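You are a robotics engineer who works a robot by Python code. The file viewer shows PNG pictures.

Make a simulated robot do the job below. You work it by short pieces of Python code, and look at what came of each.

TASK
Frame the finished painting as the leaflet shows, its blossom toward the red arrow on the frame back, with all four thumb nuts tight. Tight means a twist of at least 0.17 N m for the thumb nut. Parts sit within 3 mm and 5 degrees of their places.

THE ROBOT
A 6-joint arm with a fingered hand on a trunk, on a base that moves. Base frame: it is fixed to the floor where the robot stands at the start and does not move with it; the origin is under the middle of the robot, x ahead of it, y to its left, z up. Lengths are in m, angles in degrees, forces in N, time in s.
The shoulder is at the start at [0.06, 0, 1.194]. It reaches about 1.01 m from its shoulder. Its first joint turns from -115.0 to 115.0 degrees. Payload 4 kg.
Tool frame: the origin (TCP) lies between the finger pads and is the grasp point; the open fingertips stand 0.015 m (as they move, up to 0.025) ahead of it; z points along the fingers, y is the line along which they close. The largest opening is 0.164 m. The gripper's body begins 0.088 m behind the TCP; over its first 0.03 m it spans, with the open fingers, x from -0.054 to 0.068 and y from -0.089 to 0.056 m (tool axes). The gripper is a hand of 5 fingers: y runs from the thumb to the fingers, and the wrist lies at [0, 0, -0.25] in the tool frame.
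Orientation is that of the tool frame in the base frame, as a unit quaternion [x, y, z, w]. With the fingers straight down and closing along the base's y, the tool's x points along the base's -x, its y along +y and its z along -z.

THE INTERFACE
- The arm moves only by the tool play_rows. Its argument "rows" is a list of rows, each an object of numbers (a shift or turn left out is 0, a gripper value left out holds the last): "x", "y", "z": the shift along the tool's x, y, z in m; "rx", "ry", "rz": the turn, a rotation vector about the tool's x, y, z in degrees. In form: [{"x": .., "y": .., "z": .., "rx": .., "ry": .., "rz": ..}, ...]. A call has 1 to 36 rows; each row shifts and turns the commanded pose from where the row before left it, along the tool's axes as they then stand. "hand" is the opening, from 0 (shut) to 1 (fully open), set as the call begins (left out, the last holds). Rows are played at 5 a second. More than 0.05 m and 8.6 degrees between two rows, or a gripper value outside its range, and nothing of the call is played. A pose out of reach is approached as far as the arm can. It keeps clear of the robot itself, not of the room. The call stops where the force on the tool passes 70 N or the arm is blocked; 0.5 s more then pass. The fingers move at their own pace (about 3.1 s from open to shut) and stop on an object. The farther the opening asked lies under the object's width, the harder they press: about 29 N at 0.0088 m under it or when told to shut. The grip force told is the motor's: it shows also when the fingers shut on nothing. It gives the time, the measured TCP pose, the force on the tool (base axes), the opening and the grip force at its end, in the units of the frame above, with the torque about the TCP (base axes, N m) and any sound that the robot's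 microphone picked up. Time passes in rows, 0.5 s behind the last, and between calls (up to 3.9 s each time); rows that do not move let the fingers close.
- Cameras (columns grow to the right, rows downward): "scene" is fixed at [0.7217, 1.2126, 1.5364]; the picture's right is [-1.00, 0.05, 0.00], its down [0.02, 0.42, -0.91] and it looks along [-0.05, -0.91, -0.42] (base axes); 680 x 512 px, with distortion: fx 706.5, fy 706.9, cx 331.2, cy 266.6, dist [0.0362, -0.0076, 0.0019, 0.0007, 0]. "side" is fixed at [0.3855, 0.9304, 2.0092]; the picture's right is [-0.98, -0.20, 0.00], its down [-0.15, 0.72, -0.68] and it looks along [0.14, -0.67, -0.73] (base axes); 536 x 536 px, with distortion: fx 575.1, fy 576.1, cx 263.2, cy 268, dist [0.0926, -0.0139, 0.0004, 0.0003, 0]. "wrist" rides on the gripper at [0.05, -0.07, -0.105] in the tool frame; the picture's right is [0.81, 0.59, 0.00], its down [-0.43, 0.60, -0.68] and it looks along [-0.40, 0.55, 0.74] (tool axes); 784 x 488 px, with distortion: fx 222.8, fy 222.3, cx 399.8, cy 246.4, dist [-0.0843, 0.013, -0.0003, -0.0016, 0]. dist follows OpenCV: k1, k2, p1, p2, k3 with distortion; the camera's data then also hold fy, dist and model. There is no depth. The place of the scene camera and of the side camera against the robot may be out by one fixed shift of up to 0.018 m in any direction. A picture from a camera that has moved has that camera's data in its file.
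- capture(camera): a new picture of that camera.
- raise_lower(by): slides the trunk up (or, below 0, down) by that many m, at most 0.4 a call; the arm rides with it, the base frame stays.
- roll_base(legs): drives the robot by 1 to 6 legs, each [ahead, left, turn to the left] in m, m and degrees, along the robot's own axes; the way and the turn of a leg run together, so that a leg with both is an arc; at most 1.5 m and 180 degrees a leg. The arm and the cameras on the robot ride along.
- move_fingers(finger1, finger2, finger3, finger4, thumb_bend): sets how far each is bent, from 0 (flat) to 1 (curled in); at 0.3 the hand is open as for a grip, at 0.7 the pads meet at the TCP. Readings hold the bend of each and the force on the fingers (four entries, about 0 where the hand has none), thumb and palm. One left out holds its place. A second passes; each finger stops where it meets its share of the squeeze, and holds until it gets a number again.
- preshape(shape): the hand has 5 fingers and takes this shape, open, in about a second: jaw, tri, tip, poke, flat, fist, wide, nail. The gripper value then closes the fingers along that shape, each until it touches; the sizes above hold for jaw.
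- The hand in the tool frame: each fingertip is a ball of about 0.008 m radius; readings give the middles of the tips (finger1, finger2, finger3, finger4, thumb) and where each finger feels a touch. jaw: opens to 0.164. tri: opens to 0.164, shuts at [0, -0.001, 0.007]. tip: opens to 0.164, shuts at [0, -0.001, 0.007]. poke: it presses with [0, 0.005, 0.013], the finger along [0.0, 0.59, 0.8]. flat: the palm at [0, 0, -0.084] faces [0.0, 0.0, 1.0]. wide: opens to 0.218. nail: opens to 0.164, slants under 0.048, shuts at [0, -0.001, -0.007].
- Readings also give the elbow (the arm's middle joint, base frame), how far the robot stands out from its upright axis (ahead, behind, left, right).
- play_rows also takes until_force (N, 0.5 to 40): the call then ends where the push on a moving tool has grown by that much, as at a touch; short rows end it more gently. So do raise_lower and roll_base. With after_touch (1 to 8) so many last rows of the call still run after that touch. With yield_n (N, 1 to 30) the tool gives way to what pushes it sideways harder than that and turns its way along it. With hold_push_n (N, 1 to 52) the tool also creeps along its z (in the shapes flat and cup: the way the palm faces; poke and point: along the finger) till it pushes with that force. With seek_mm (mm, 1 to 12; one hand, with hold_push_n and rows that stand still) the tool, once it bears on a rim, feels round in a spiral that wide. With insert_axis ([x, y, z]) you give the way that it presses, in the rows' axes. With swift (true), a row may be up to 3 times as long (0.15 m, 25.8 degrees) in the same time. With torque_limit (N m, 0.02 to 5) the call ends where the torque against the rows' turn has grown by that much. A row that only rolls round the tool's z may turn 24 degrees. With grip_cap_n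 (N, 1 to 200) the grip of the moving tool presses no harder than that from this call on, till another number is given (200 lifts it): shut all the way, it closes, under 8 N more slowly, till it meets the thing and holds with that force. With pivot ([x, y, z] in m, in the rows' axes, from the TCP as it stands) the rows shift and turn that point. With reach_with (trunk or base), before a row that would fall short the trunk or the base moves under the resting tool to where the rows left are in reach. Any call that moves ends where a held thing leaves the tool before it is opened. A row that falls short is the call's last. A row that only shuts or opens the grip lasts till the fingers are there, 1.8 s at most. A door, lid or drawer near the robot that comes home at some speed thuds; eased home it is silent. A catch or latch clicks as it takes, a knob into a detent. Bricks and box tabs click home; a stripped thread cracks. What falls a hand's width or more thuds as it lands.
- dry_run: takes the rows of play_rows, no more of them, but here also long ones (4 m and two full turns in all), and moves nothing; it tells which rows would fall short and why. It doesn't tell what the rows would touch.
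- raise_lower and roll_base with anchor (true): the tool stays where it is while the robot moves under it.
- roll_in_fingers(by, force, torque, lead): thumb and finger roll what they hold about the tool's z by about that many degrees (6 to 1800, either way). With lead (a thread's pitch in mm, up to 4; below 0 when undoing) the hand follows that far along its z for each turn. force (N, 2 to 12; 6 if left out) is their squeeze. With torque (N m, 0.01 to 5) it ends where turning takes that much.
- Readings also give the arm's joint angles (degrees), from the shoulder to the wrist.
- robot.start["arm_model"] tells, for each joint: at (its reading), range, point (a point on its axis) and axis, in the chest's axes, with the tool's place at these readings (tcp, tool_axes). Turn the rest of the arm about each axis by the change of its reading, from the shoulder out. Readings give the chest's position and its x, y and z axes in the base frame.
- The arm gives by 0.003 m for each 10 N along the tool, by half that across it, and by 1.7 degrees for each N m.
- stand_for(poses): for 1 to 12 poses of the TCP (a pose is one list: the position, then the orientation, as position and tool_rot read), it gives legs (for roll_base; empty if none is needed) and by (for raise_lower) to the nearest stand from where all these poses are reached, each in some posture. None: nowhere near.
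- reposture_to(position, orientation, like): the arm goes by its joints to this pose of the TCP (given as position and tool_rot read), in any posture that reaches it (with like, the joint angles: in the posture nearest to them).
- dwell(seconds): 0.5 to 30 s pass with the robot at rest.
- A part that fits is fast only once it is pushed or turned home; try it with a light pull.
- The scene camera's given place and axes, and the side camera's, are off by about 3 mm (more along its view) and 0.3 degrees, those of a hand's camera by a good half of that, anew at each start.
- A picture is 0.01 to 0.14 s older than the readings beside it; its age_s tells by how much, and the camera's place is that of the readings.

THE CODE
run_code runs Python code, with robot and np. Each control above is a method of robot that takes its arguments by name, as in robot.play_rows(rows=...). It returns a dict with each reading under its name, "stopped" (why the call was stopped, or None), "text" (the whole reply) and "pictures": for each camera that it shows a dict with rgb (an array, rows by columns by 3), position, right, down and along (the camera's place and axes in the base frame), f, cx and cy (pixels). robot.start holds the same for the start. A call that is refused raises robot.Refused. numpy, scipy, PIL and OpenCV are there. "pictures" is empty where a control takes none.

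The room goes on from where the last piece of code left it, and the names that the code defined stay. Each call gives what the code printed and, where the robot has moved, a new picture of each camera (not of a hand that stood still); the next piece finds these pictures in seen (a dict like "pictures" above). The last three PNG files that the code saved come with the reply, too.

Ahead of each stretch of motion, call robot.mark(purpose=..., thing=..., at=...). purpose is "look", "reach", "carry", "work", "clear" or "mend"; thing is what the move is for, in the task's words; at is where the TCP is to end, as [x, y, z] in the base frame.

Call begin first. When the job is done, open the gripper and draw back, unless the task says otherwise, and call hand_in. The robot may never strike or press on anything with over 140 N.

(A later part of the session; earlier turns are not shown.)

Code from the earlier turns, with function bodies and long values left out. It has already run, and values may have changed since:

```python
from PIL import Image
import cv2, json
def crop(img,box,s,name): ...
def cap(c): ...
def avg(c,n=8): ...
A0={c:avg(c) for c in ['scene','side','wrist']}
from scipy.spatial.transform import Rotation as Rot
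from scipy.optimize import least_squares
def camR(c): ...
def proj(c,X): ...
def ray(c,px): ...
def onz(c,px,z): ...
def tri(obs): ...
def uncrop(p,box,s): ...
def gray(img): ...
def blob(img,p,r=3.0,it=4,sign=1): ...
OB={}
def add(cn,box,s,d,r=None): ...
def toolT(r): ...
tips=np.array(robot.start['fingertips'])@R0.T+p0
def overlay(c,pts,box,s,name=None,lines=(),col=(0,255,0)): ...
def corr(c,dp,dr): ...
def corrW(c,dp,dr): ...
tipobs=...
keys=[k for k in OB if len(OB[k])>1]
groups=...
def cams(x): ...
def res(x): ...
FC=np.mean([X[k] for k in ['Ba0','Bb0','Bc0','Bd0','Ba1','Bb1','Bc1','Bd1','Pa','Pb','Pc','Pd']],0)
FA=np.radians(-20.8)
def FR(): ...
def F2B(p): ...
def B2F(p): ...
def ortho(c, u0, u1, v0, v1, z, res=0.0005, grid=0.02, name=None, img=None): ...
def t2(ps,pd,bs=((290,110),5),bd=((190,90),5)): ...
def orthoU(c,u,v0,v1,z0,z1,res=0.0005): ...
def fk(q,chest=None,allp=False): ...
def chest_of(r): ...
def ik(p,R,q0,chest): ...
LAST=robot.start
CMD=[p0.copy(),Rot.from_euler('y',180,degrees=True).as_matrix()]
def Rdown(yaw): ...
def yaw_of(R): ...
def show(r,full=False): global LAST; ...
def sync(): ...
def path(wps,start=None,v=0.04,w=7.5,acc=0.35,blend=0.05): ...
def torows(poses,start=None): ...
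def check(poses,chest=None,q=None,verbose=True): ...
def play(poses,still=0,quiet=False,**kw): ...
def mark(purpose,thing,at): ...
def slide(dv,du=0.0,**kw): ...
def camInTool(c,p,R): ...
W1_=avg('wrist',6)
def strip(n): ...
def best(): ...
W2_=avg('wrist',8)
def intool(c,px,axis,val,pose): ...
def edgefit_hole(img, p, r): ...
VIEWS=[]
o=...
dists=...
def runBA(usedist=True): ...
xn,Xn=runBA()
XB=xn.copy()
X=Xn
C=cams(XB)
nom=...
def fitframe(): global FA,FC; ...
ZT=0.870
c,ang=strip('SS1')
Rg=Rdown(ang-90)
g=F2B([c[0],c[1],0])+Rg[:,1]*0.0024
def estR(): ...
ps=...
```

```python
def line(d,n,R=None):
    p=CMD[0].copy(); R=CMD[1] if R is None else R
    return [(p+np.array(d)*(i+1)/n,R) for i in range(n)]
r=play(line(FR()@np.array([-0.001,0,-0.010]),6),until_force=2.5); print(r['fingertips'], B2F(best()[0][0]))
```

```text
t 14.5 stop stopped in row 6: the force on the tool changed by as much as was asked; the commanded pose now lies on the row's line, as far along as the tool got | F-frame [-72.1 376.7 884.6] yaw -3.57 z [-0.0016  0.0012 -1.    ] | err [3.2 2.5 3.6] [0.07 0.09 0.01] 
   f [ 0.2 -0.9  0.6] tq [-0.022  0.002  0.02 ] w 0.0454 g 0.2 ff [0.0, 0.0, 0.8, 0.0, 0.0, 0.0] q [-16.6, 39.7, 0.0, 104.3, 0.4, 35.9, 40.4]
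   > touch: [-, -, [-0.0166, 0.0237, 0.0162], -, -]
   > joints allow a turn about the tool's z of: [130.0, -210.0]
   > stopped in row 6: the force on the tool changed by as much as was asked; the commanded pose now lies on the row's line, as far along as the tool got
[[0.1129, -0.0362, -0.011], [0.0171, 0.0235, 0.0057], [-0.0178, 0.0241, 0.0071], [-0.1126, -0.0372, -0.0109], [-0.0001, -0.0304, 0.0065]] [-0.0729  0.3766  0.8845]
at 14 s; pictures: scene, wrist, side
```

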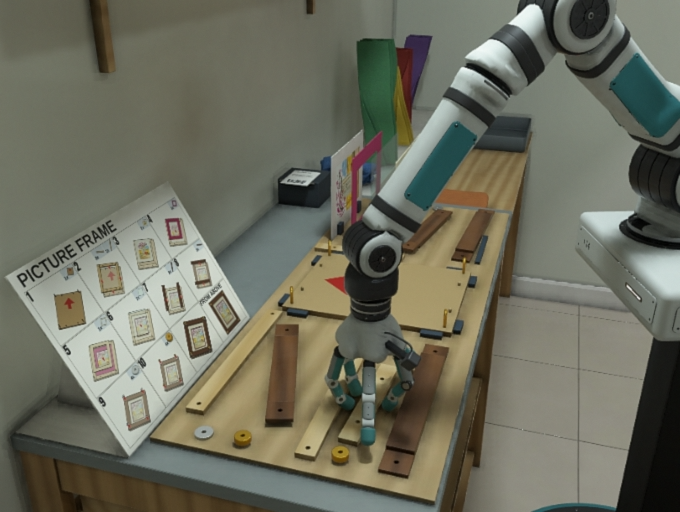

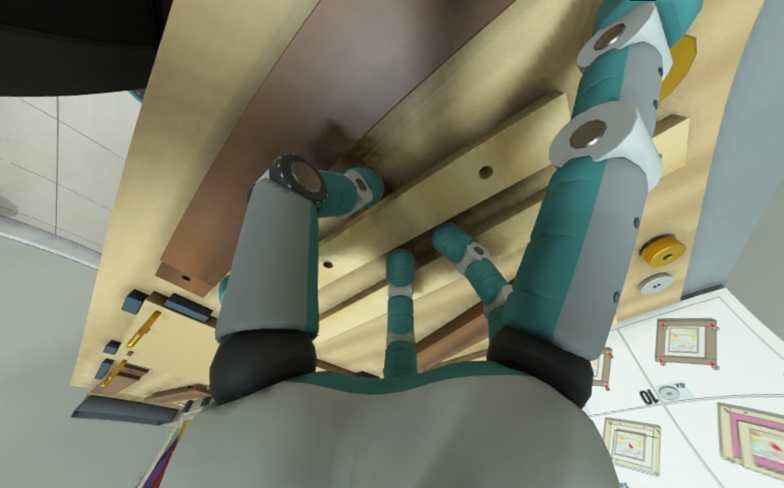

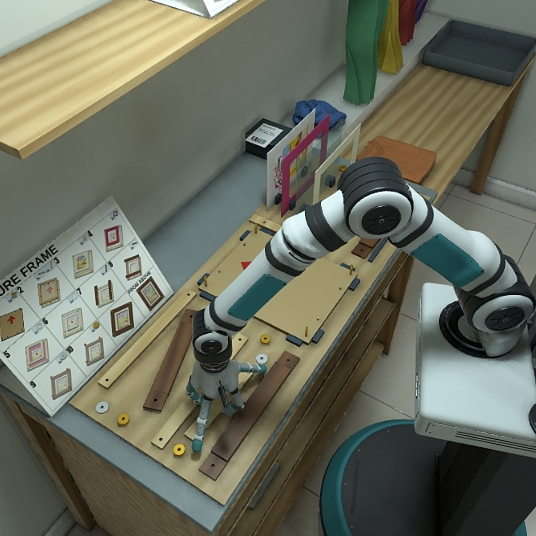

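```python
CMD[1]=Rg.copy()
r=play([],still=4,hand=0,grip_cap_n=12); print(r['fingertips'])
if 0.02<r['width']<0.04:
    place=F2B([0.15,0,0.896]); mark('carry','short spacer strip',place)
    r=play([(CMD[0]+[0,0,z],CMD[1]) for z in (0.004,0.012,0.024,0.040,0.052)]); print(r['fingertips'])
crop(cap('scene')['rgb'],(290,280,490,480),5,'a.png')
```

```text
t 16.6 stop None | F-frame [-72.1 376.7 884.3] yaw -3.57 z [-0.0032  0.0024 -1.    ] | err [ 0.   0.  -0.3] [0.14 0.18 0.01] 
   f [ 0.7 -0.2  0. ] tq [ 0.019  0.007 -0.02 ] w 0.0312 g 11.9 ff [0.1, 5.5, 6.7, 0.1, 11.9, 0.0] q [-16.6, 39.7, 0.0, 104.3, 0.4, 35.9, 40.3]
   > mean force: [0.08, -0.19, 0.47]
   > touch: [-, [0.0118, 0.0113, 0.0059], [-0.0118, 0.0122, 0.0057], -, [-0.0003, -0.0183, 0.0064]]
   > joints allow a turn about the tool's z of: [130.0, -210.0]
[[0.0934, -0.0298, 0.0026], [0.0119, 0.0186, 0.0056], [-0.0114, 0.0175, 0.0058], [-0.0935, -0.031, 0.0031], [-0.0003, -0.0228, 0.0057]]
t 18.1 stop None | F-frame [-72.1 376.1 935.7] yaw -3.57 z [-0.002  0.004 -1.   ] | err [-0.  -0.5 -0.9] [0.23 0.12 0.01] 
   f [-0.3 -0.2  0.1] tq [0.006 0.013 0.03 ] w 0.0302 g 12.2 ff [0.0, 6.0, 6.5, 0.0, 12.4, 0.1] q [-16.4, 33.7, 0.0, 105.0, 0.4, 41.2, 40.2]
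   > touch: [-, [0.0112, 0.0118, 0.006], [-0.0125, 0.0117, 0.0069], -, [-0.0007, -0.0182, 0.006]]
   > joints allow a turn about the tool's z of: [130.0, -210.0]
[[0.0885, -0.0287, 0.0052], [0.0116, 0.0181, 0.0064], [-0.0126, 0.0174, 0.0071], [-0.0887, -0.0296, 0.0046], [-0.0003, -0.0228, 0.0057]]
at 18 s; pictures: scene, wrist, side, a.png
```

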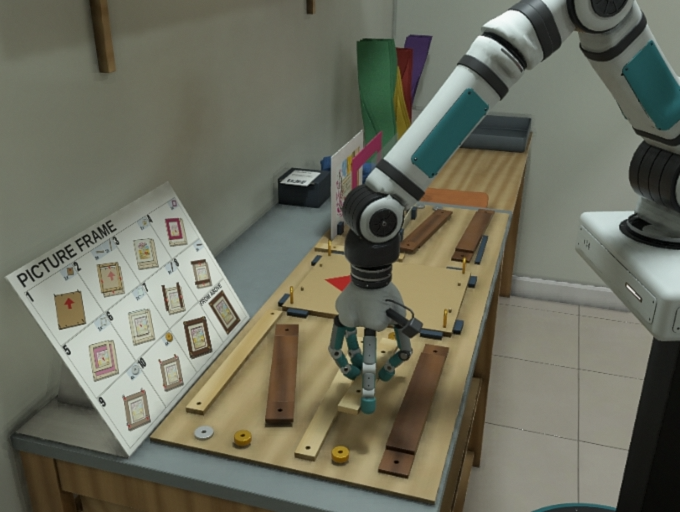

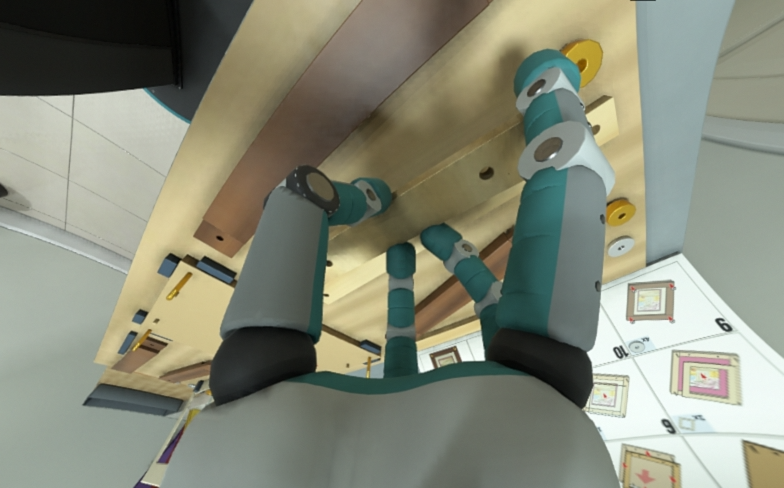

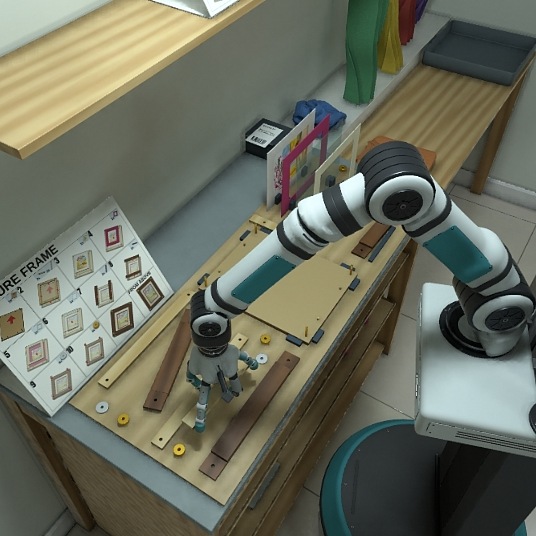

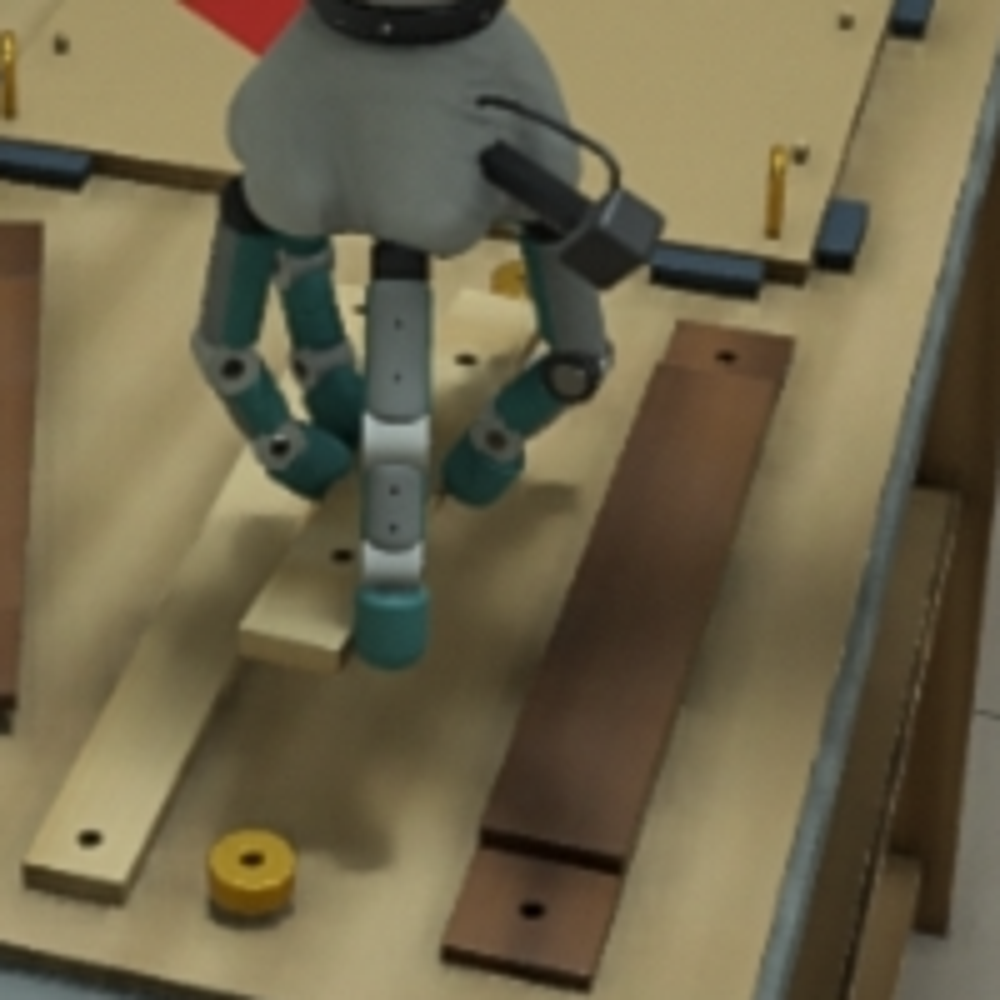

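```python
def samp(g,q): 
    q=np.asarray(q,np.float32).reshape(1,-1,2); return cv2.remap(g,q[...,0],q[...,1],cv2.INTER_CUBIC,borderMode=cv2.BORDER_REPLICATE)[0]
def G(c,s=0.4): return cv2.GaussianBlur(gray(c['rgb']).astype(np.float32),(0,0),s)
def circ(P,rad,n=32,R=np.eye(3)):
    a=np.linspace(0,2*np.pi,n,endpoint=False); return P+np.stack([np.cos(a),np.sin(a),0*a],1)@R.T*rad
def findhole(c,P,rad=0.0033,search=4,R=np.eye(3),sign=1,free=False,arc=None):
    g=G(c); q0=proj(c,P); ring=proj(c,circ(P,rad,R=R))-q0
    t=np.roll(ring,-1,0)-np.roll(ring,1,0); nr=np.stack([t[:,1],-t[:,0]],1); nr/=np.linalg.norm(nr,axis=1)[:,None]; nr*=np.sign((nr*ring).sum(1))[:,None]
    if arc is not None: m=(nr@np.array(arc[:2]))>arc[2]; ring=ring[m]; nr=nr[m]
    def sc(d,s=1.0):
        a=samp(g,q0+d+ring*s+nr*0.8); b=samp(g,q0+d+ring*s-nr*0.8); e=sign*(a-b)/(a+b+10)
        return np.mean(np.sign(e)*np.sqrt(np.abs(e)))
    bb=max(((sc(np.array([i,j])),i,j) for i in np.arange(-search,search+.01,.5) for j in np.arange(-search,search+.01,.5)))
    from scipy.optimize import minimize
    z=minimize(lambda z:-sc(z[:2],z[2] if free else 1.0),[bb[1],bb[2],1.0],method='Nelder-Mead',options=dict(xatol=.01,fatol=1e-5,initial_simplex=np.array([bb[1],bb[2],1.0])+np.vstack([np.zeros(3),np.diag([.3,.3,.05])])))
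    return q0+z.x[:2],-z.fun,z.x[2]*rad
def snap(n=6):
    return dict(scene=corr(avg('scene',3),XB[0:3]+XB[3:6],XB[6:9]),side=corr(avg('side',3),XB[0:3]+XB[9:12],XB[12:15]),wrist=corrW(avg('wrist',n),XB[15:18],XB[18:21]))
def tiles(items,name,half=20,s=7,ncol=6):
    T=[]
    for c,q,lab,extra in items:
        x0,y0=int(round(q[0]))-half,int(round(q[1]))-half
        im=np.array(Image.fromarray(c['rgb']).crop((x0,y0,x0+2*half,y0+2*half)).resize((2*half*s,2*half*s),Image.BICUBIC))
        f=lambda p:tuple(int(round(a)) for a in (np.array(p)-[x0,y0]+.5)*s-.5)
        cv2.drawMarker(im,f(q),(0,255,0),cv2.MARKER_CROSS,7,1)
        for e in extra: cv2.circle(im,f(e),1,(255,0,0),-1)
        cv2.putText(im,lab,(3,14),0,.5,(255,255,255),1); T.append(im)
    while len(T)%ncol and len(T)>ncol: T.append(np.zeros_like(T[0]))
    Image.fromarray(np.vstack([np.hstack(T[i:i+ncol]) for i in range(0,len(T),ncol)])).save(name)
print(findhole(corrW(W2_,XB[15:18]+XB[33:36],XB[18:21]+XB[36:39]),X['SS1b'],free=True))
V=snap(); pT,RT=toolT(LAST)
it=[]
for sx in (1,-1):
    P=pT+RT@np.array([sx*0.06,-0.003,0.007]); ob=[]
    for cn in V:
        q,s_,_=findhole(V[cn],P,search=3 if cn!='wrist' else 6); it.append((V[cn],q,'%s %d %.2f'%(cn,sx,s_),[proj(V[cn],P)])); ob.append((V[cn],q))
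    Pp,e=tri([ob[0],ob[2]]); print(sx,RT.T@(Pp-pT),e)
tiles(it,'a.png')
```

```text
(array([486.9622, 161.2818]), np.float64(0.5944606065750122), np.float64(0.003383873847609516))
1 [ 0.0564 -0.0041  0.0055] [array([-0.13, -0.11]), array([-0.18, -0.43])]
-1 [-0.0635 -0.004   0.0082] [array([-0.02, -0.03]), array([-0.02, -0.07])]
at 18 s; pictures: a.png
```

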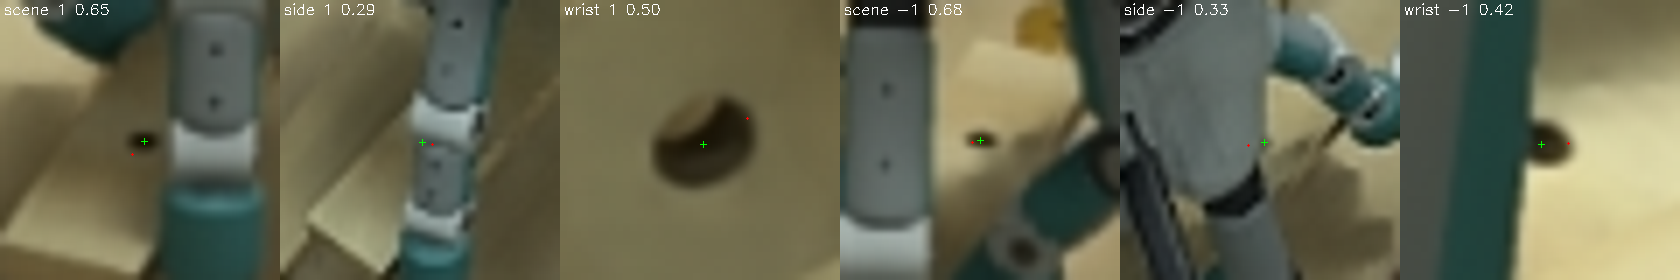

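```python
def pose_for(h1,h2,t1,t2,roll=0.0):
    # tool pose that brings the in-hand points h1,h2 to t1,t2 (base), tool z as near down as can be
    def fr(a,b,z):
        x=(a-b)/np.linalg.norm(a-b); y=np.cross(z,x); y/=np.linalg.norm(y); return np.stack([x,y,np.cross(x,y)],1)
    Rh=fr(h1,h2,np.array([0,0,1.])); Rt=fr(t1,t2,np.array([0,0,-1.]))@Rot.from_euler('x',roll,degrees=True).as_matrix()
    R=Rt@Rh.T; return (t1+t2)/2-R@(h1+h2)/2,R
H1=np.array([0.0564,-0.0041,0.0055]); H2=np.array([-0.0635,-0.004,0.0082])
ZB=0.8795
pt,Rt=pose_for(H1,H2,F2B([-0.15,0.06,0.898]),F2B([-0.15,-0.06,0.898])); print(B2F(pt),yaw_of(Rt))
mark('carry','short spacer strip',pt-[0,0,0.01])
up=pt.copy(); up[2]=0.948
mid=CMD[0]+(up-CMD[0])*0.25; mid[2]=0.948
poses=path([(mid,CMD[1]),(up,Rt),(pt,Rt)],blend=0.015); check(poses)
play(poses,still=1)
V=snap()
overlay(V['wrist'],[F2B([u,v,z]) for (u,v) in nom.values() for z in (ZB,ZB+0.006)],(100,0,720,380),2.5,'a.png')
crop(V['scene']['rgb'],(390,230,500,350),8,'b.png');crop(V['side']['rgb'],(270,230,380,350),8,'c.png')
```

```text
[-0.1459  0.0037  0.9048] -0.047774182297602004
ik: maxerr 0.000 min [-16.  13.   0. 107.  -3.  23.  -6.] max [ 29.  32.   0. 138.   0.  41.  40.] step [6. 4. 0. 5. 0. 4. 6.] n 13
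t 21.8 stop None | F-frame [-146.5    3.4  903.4] yaw -0.17 z [ 0.0013 -0.0228 -0.9997] | err [-0.5 -0.3 -1.4] [-0.01 -0.08 -0.12] 
   f [ 1.4 -2.   1. ] tq [ 0.009  0.004 -0.01 ] w 0.0301 g 12.2 ff [0.0, 6.4, 7.6, 0.1, 13.4, 0.1] q [28.5, 19.7, 0.0, 137.8, -3.4, 22.2, -4.7]
   > touch: [-, [0.0119, 0.012, 0.0058], [-0.0132, 0.0105, 0.0055], -, [0.0003, -0.0189, 0.0061]]
   > joints allow a turn about the tool's z of: [180.0, -160.0]
at 22 s; pictures: scene, wrist, side, a.png, b.png, c.png
```

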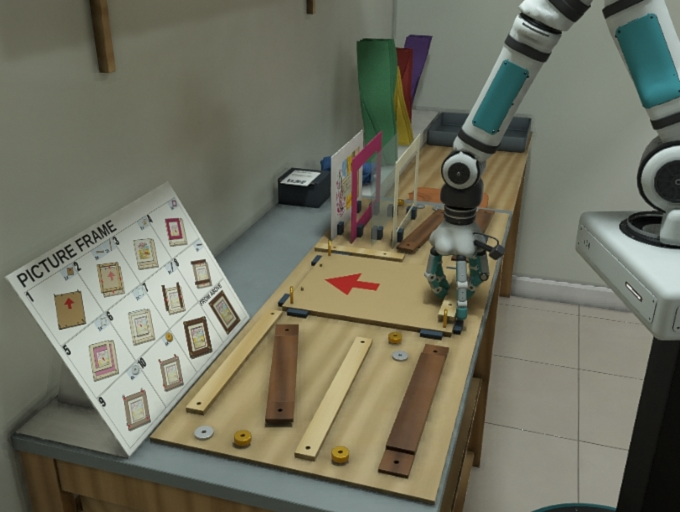

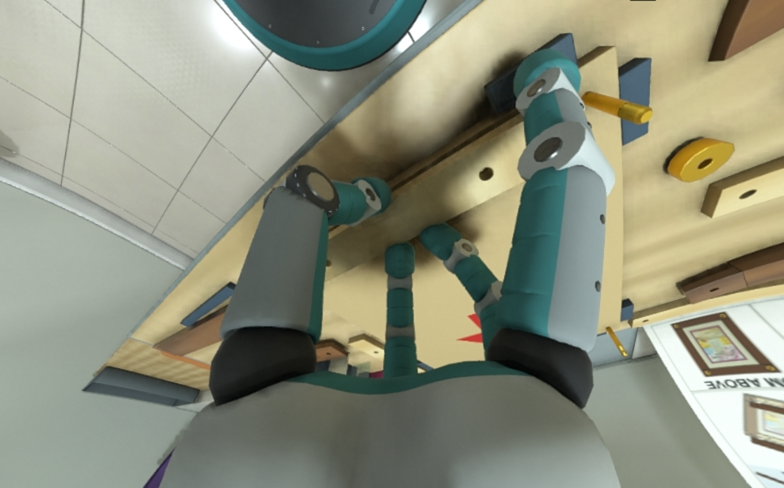

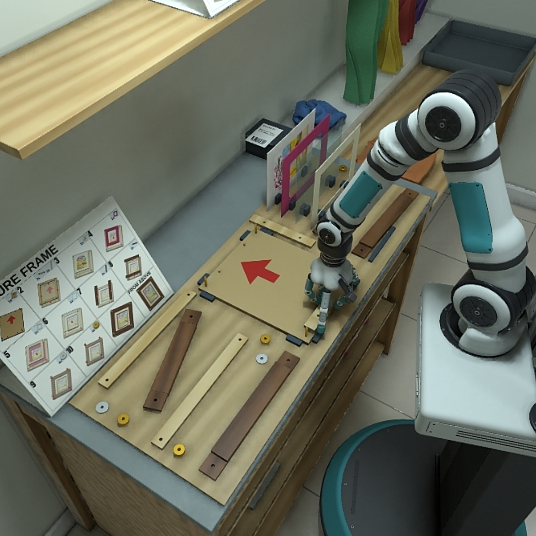

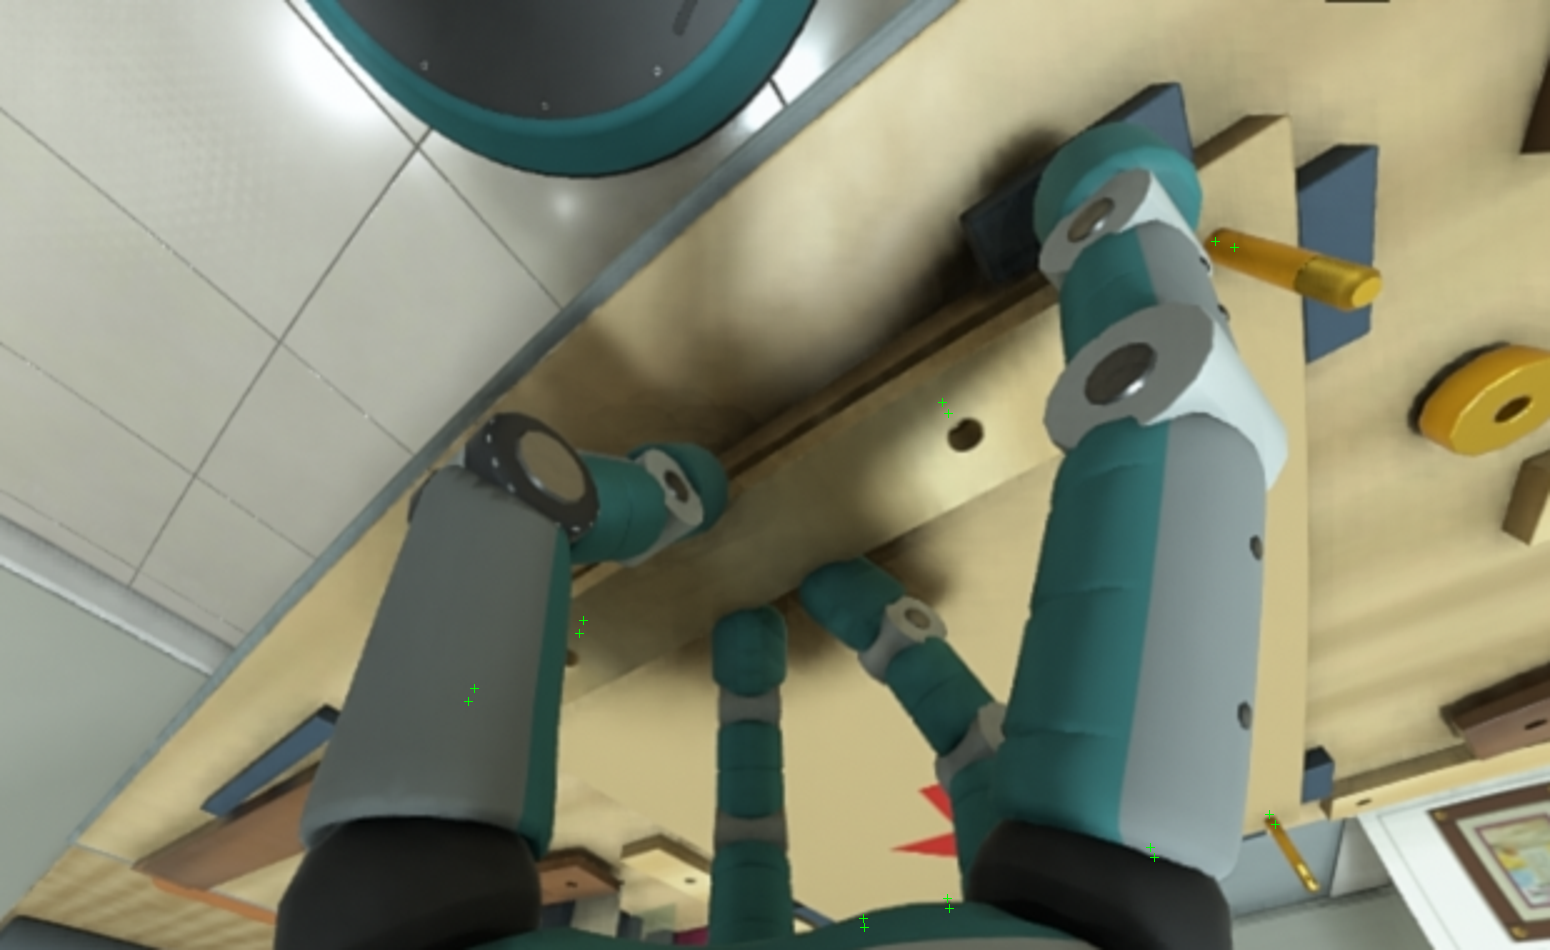

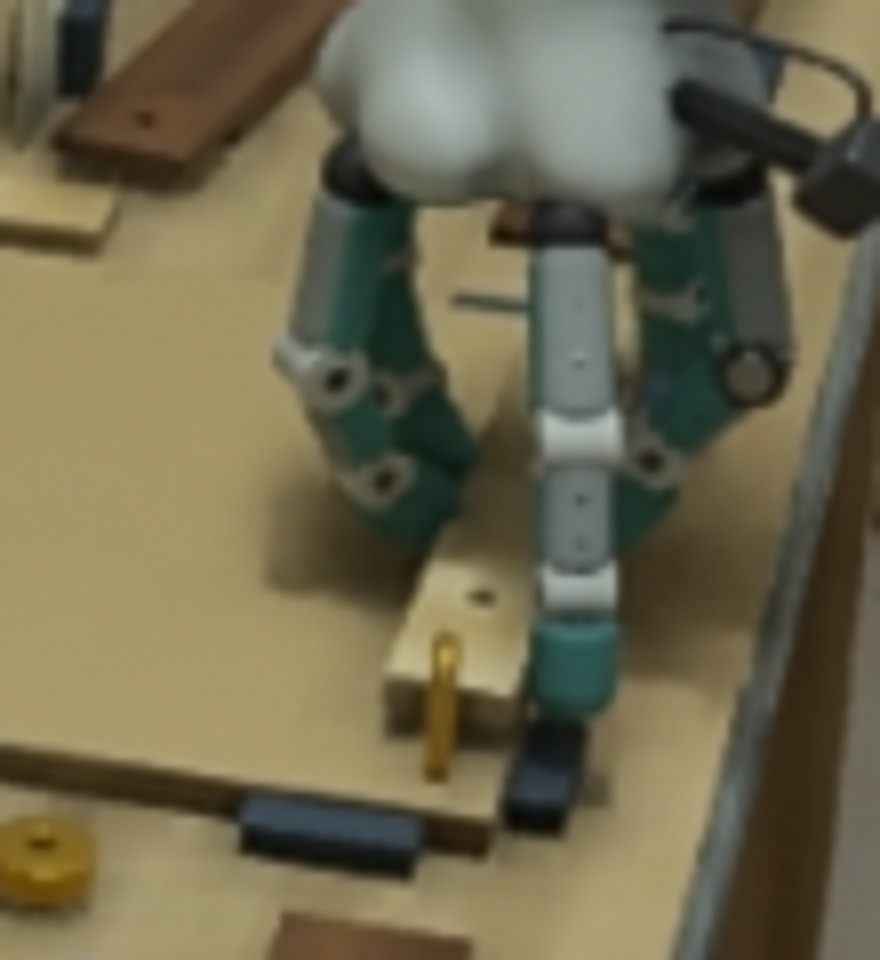

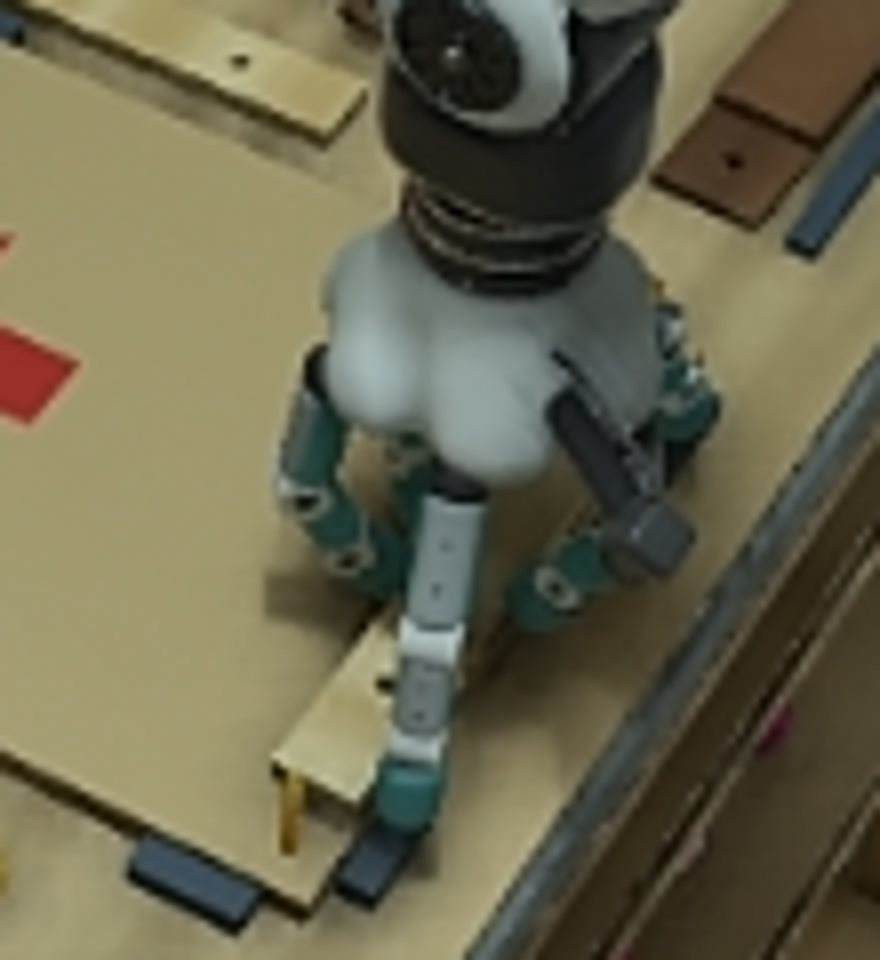

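```python
ZTIP=0.9155
def SAT(c):
    a=c['rgb'].astype(np.float32); return np.clip(((np.minimum(a[...,0],a[...,1]*1.3)-a[...,2])/(a[...,0]+a[...,2]+20)-0.36)/0.25,0,1)
BOLT={'a':(.15,-.12),'b':(-.15,-.12),'c':(.15,.12),'d':(-.15,.12)}
def boltobs(c,b,zs=(0.893,0.899,0.905,0.911)):
    s=SAT(c); out=[]
    for z in zs:
        P=F2B([*BOLT[b],z]); q=proj(c,P); t=proj(c,P+[0,0,.001])-q; t/=np.linalg.norm(t); n=np.array([-t[1],t[0]])
        side=np.cross(P-c['position'],[0,0,1.]); side/=np.linalg.norm(side)
        e1,e2=proj(c,P+side*.003),proj(c,P-side*.003); hw=abs((e1-e2)@n)/2
        d=np.arange(-hw-4,hw+4,.1); v=np.mean([samp(s,q+t*k+d[:,None]*n) for k in (-1,0,1)],0); v=np.clip(v,0,1)
        if v.max()<0.3: continue
        m=v>0.5*v.max(); o=(d[m][0]+d[m][-1])/2; out.append((P,q+o*n,n,(d[m][-1]-d[m][0])/hw*3))
    return out
def refine(c,pts,lines=(),sp=.001,sr=.2,verbose=True):
    def f(e):
        cc=corr(c,e[:3],e[3:]); r=[e[:3]/sp,e[3:]/np.radians(sr)]
        for P,q in pts: r.append((proj(cc,P)-q)/0.35)
        for P,q,n,*_ in lines: r.append([(proj(cc,P)-q)@n/0.35])
        return np.concatenate(r)
    s=least_squares(f,np.zeros(6),x_scale=1e-3,loss='soft_l1')
    if verbose: print('cam corr',np.round(s.x[:3]@FR()*1000,2),np.round(np.degrees(s.x[3:]@FR()),2),'res',np.round(s.fun[6:]*.35,1))
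    return corr(c,s.x[:3],s.x[3:])
def statics(c,names,search=3):
    pts=[];it=[]
    for k in names:
        q,s_,_=findhole(c,X[k],rad=0.0027 if k[0]=='N' else 0.0033,search=search); pts.append((X[k],q)); it.append((c,q,'%s %.2f'%(k,s_),[proj(c,X[k])]))
    return pts,it
Wc=V['wrist']; pts,it=statics(Wc,['N3','LS2a','SR1a','LS1a','SS2b','SR2a'])
ls=boltobs(Wc,'d',(0.884,0.89,0.9,0.906,0.911))+boltobs(Wc,'c',(0.89,0.905)); print([round(l[3],2) for l in ls])
Wr=refine(Wc,pts+[(X['A2'],uncrop((889,850),(100,0),2.5))],ls)
print('tip',B2F(onz(Wr,uncrop((1365,291),(100,0),2.5),ZTIP)),B2F(onz(Wr,uncrop((1365,291),(100,0),2.5),ZTIP+.002)))
pT,RT=toolT(LAST); P=pT+RT@H1; ob=[]
for cn,c in [('scene',V['scene']),('wrist',Wr)]:
    q,s_,_=findhole(c,P,search=3); it.append((c,q,'%s %.2f'%(cn,s_),[proj(c,P)])); ob.append((c,q))
Pp,e=tri(ob); print(B2F(Pp),e,B2F(P),B2F(pT+RT@H2))
tiles(it,'a.png',ncol=4)
L=[[F2B([u,v,ZB]) for u,v in [(-.165,-.135),(-.165,.135),(.165,.135),(.165,-.135),(-.165,-.135)]]]
L+=[[F2B([u,v,B2F(Pp)[2]]) for u,v in [(-.165,-.104),(-.165,.104),(-.135,.104),(-.135,-.104),(-.165,-.104)]]]
overlay(Wr,[F2B([-.15,.12,ZTIP]),F2B([-.15,.06,B2F(Pp)[2]]),F2B([-.15,-.06,B2F(Pp)[2]])],(280,20,680,320),4,'b.png',lines=L);
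```

```text
[np.float64(4.77), np.float64(4.86), np.float64(4.96), np.float64(4.9), np.float64(4.8), np.float64(2.99), np.float64(2.88)]
cam corr [ 1.21  1.41 -0.85] [-0.11  0.29 -0.02] res [  0.3  -0.6  -0.1  -0.1  -1.3   0.3  -0.1   0.5   0.    0.2  -0.1  -0.1  86.2 -25.1   0.1   0.1   0.1  -0.1   0.1   0.   -0.1]
tip [-0.1488  0.1213  0.9155] [-0.1503  0.1198  0.9175]
[-0.1498  0.0617  0.8968] [array([-0.03, -0.02]), array([-0.04, -0.12])] [-0.1504  0.0596  0.8966] [-0.1507 -0.0603  0.8966]
at 22 s; pictures: a.png, b.png
```

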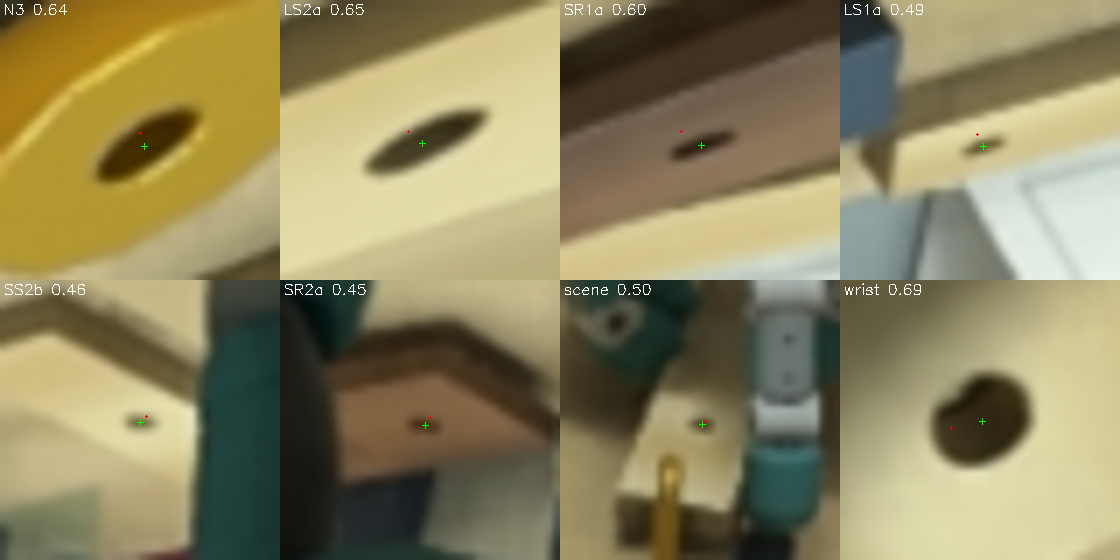

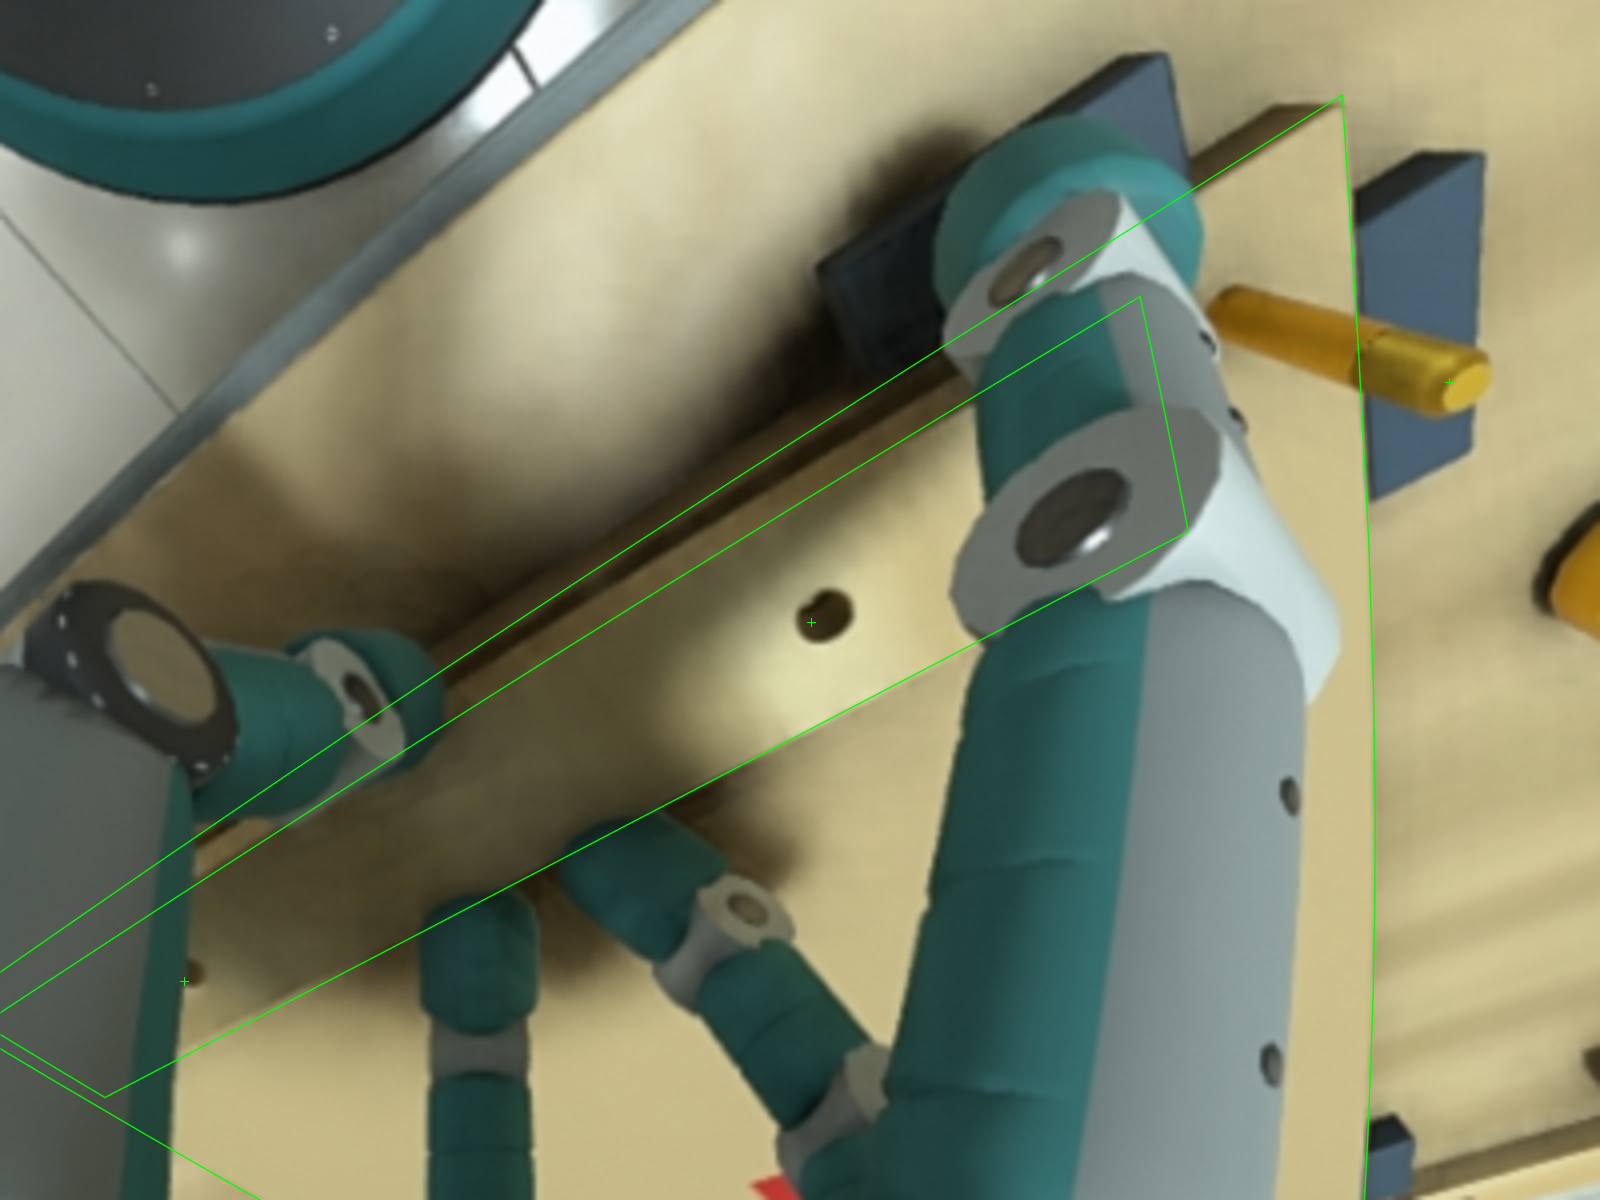

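```python
ZTIP=0.917
def rel(seq,R=None):
    p=CMD[0].copy(); R=CMD[1] if R is None else R
    return [(p+FR()@np.array(d)/1000,R) for d in seq]
r=play(rel([(0,-1.6,-1),(0,-1.6,-3),(0,-1.6,-5),(0,-1.6,-7),(0,-1.6,-9),(0,-1.6,-11),(0,-1.6,-13)]),until_force=4)
V=snap(); crop(V['scene']['rgb'],(410,260,490,350),10,'a.png'); crop(V['wrist']['rgb'],(280,20,680,320),3.5,'b.png')
```

```text
t 23.7 stop stopped in row 7: the force on the tool changed by as much as was asked; the commanded pose now lies on the row's line, as far along as the tool got | F-frame [-147.2    2.8  897. ] yaw -0.26 z [-0.0004 -0.0216 -0.9998] | err [-1.3  0.7  5.2] [ 0.05  0.02 -0.22] 
   f [-0.2  0.7  0.5] tq [0.049 0.04  0.06 ] w 0.0305 g 12.2 ff [0.0, 6.8, 7.2, 0.0, 13.5, 0.0] q [28.9, 21.0, 0.0, 137.5, -3.3, 21.3, -5.1]
   > touch: [-, [0.0122, 0.0107, 0.0063], [-0.0135, 0.0109, 0.0061], -, [-0.0004, -0.0191, 0.006]]
   > joints allow a turn about the tool's z of: [180.0, -160.0]
   > stopped in row 7: the force on the tool changed by as much as was asked; the commanded pose now lies on the row's line, as far along as the tool got
at 24 s; pictures: scene, wrist, side, a.png, b.png
```

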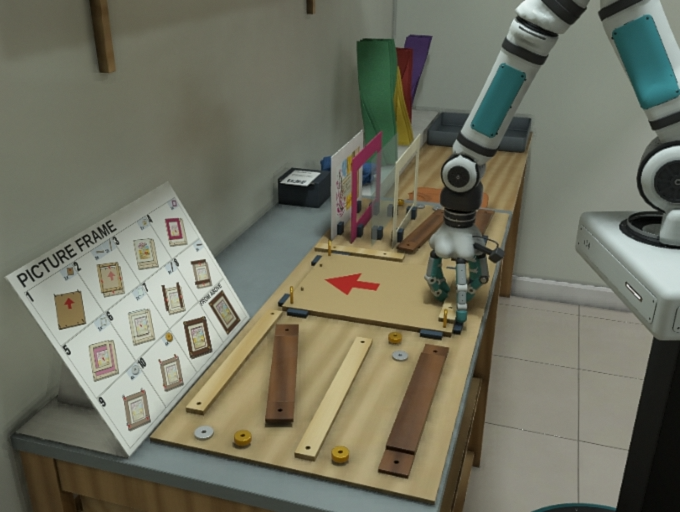

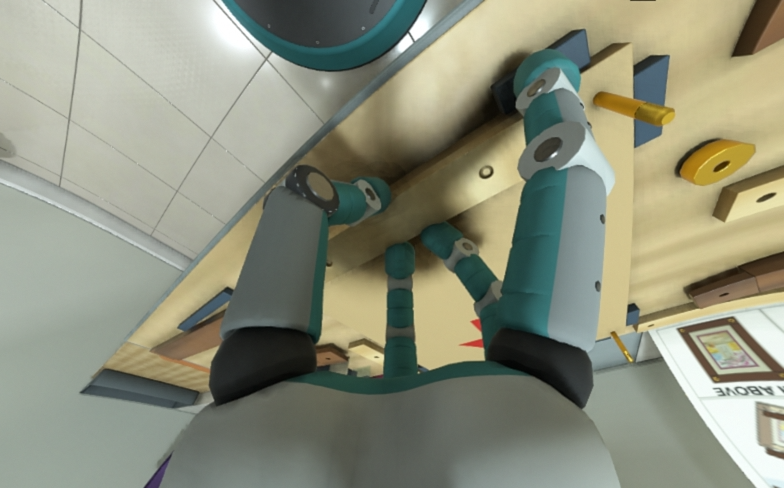

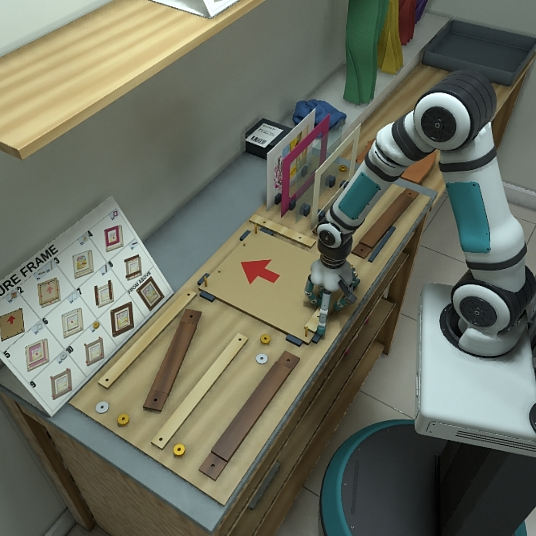

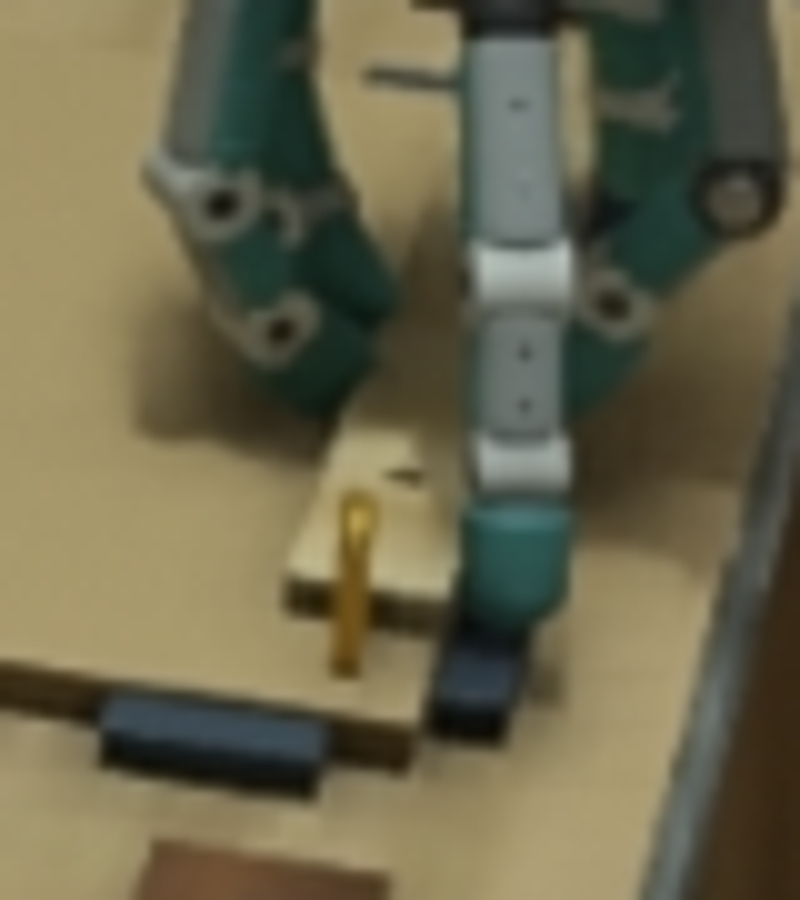

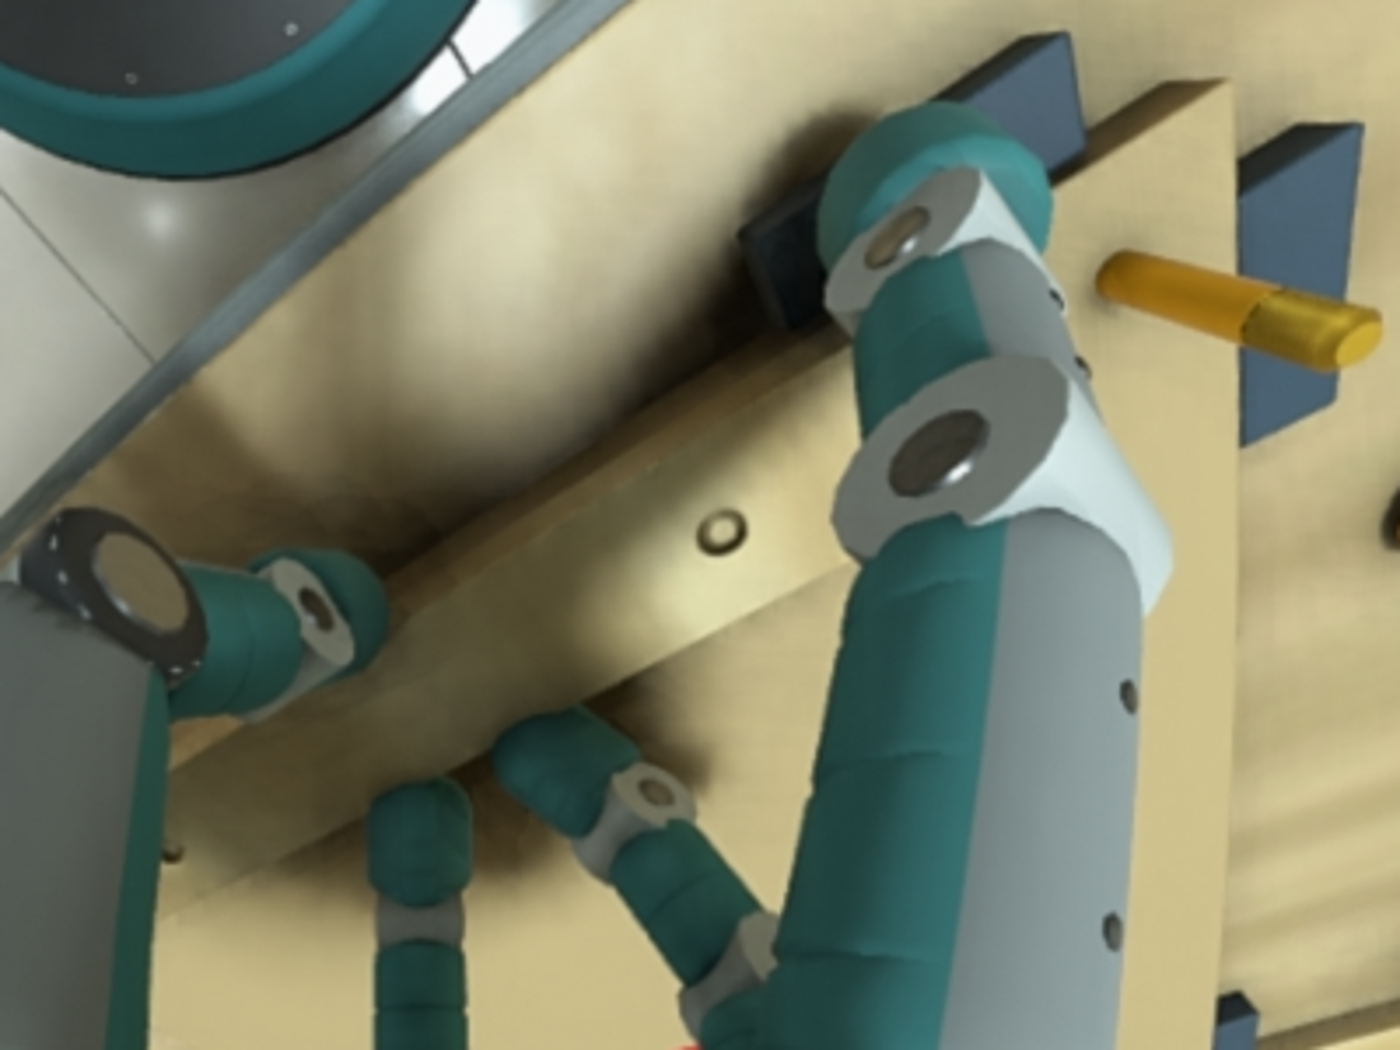

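```python
OPEN=0.044/0.164
mark('clear','short spacer strip',CMD[0]+[0,0,0.05])
play([],still=2,hand=OPEN)
c,ang=strip('LS2'); Rg=Rdown(ang-90); g=F2B([c[0],c[1],0])+Rg[:,1]*0.003
mark('reach','long spacer strip',g+[0,0,0.885])
up=CMD[0].copy(); up[2]=0.96
poses=path([(up,CMD[1]),(g+[0,0,0.955],Rg),(g+[0,0,0.893],Rg)],blend=0.025); check(poses)
play(poses)
V=snap()
def wristcheck(c,names,search=5):
    it=[]
    for k in names:
        q,s_,_=findhole(c,X[k],rad=0.0027 if k[0]=='N' else 0.0033,search=search); it.append((c,q,'%s %.2f'%(k,s_),[proj(c,X[k])]))
        print(k,'%.2f'%s_,np.round((B2F(onz(c,q,X[k][2]))-B2F(X[k]))*1000,1))
    return it
tiles(wristcheck(V['wrist'],['LS2b','N2','N1']),'a.png')
crop(V['side']['rgb'],(270,230,380,350),8,'b.png')
lf=[tri([(C['scene'],uncrop(a,(0,170),4)),(C['side'],uncrop(b,(0,185),5))]) for a,b in [((672,45),(557,55)),((1000,590),(872,535)),((515,1145),(257,1160))]]
print([B2F(l[0]) for l in lf])
```

```text
t 25.4 stop None | F-frame [-148.2    0.6  896. ] yaw -0.26 z [ 0.0007 -0.02   -0.9998] | err [-1.  -2.2 -1. ] [ 0.09 -0.07  0.  ] 
   f [-0.1 -0.3  1.5] tq [ 0.022 -0.002  0.   ] w 0.0452 g 0.0 ff [0.0, 1.6, 0.0, 0.0, 0.0, 0.0] q [29.1, 20.9, 0.0, 137.7, -3.3, 21.1, -5.3]
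   > mean force: [0.03, 0.18, 1.42]
   > touch: [-, [0.0215, 0.022, 0.016], -, -, -]
   > joints allow a turn about the tool's z of: [180.0, -160.0]
ik: maxerr 0.000 min [-12.  11.   0.  96.  -3.  23.  -6.] max [ 29.  43.   0. 138.  -0.  45.  32.] step [6. 5. 0. 6. 0. 4. 5.] n 15
t 29.5 stop None | F-frame [-19.8 359.7 892.4] yaw 0.66 z [ 0.0017 -0.0011 -1.    ] | err [-2.  -2.9 -0.6] [-0.06 -0.09  0.13] 
   f [-0.7  0.1 -0.2] tq [-0.022  0.002 -0.01 ] w 0.0436 g 0.1 ff [0.0, 0.0, 0.1, 0.0, 0.1, 0.1] q [-12.1, 42.4, 0.0, 97.2, 0.1, 40.2, 32.0]
   > joints allow a turn about the tool's z of: [140.0, -200.0]
LS2b 0.11 [2.4 0.6 0. ]
N2 0.01 [ 3.8 -6.   0. ]
N1 0.62 [2.  2.2 0. ]
[array([0.3653, 0.1739, 1.1242]), array([0.2185, 0.1687, 0.862 ]), array([0.2172, 0.5922, 0.8646])]
at 30 s; pictures: scene, wrist, side, a.png, b.png
```

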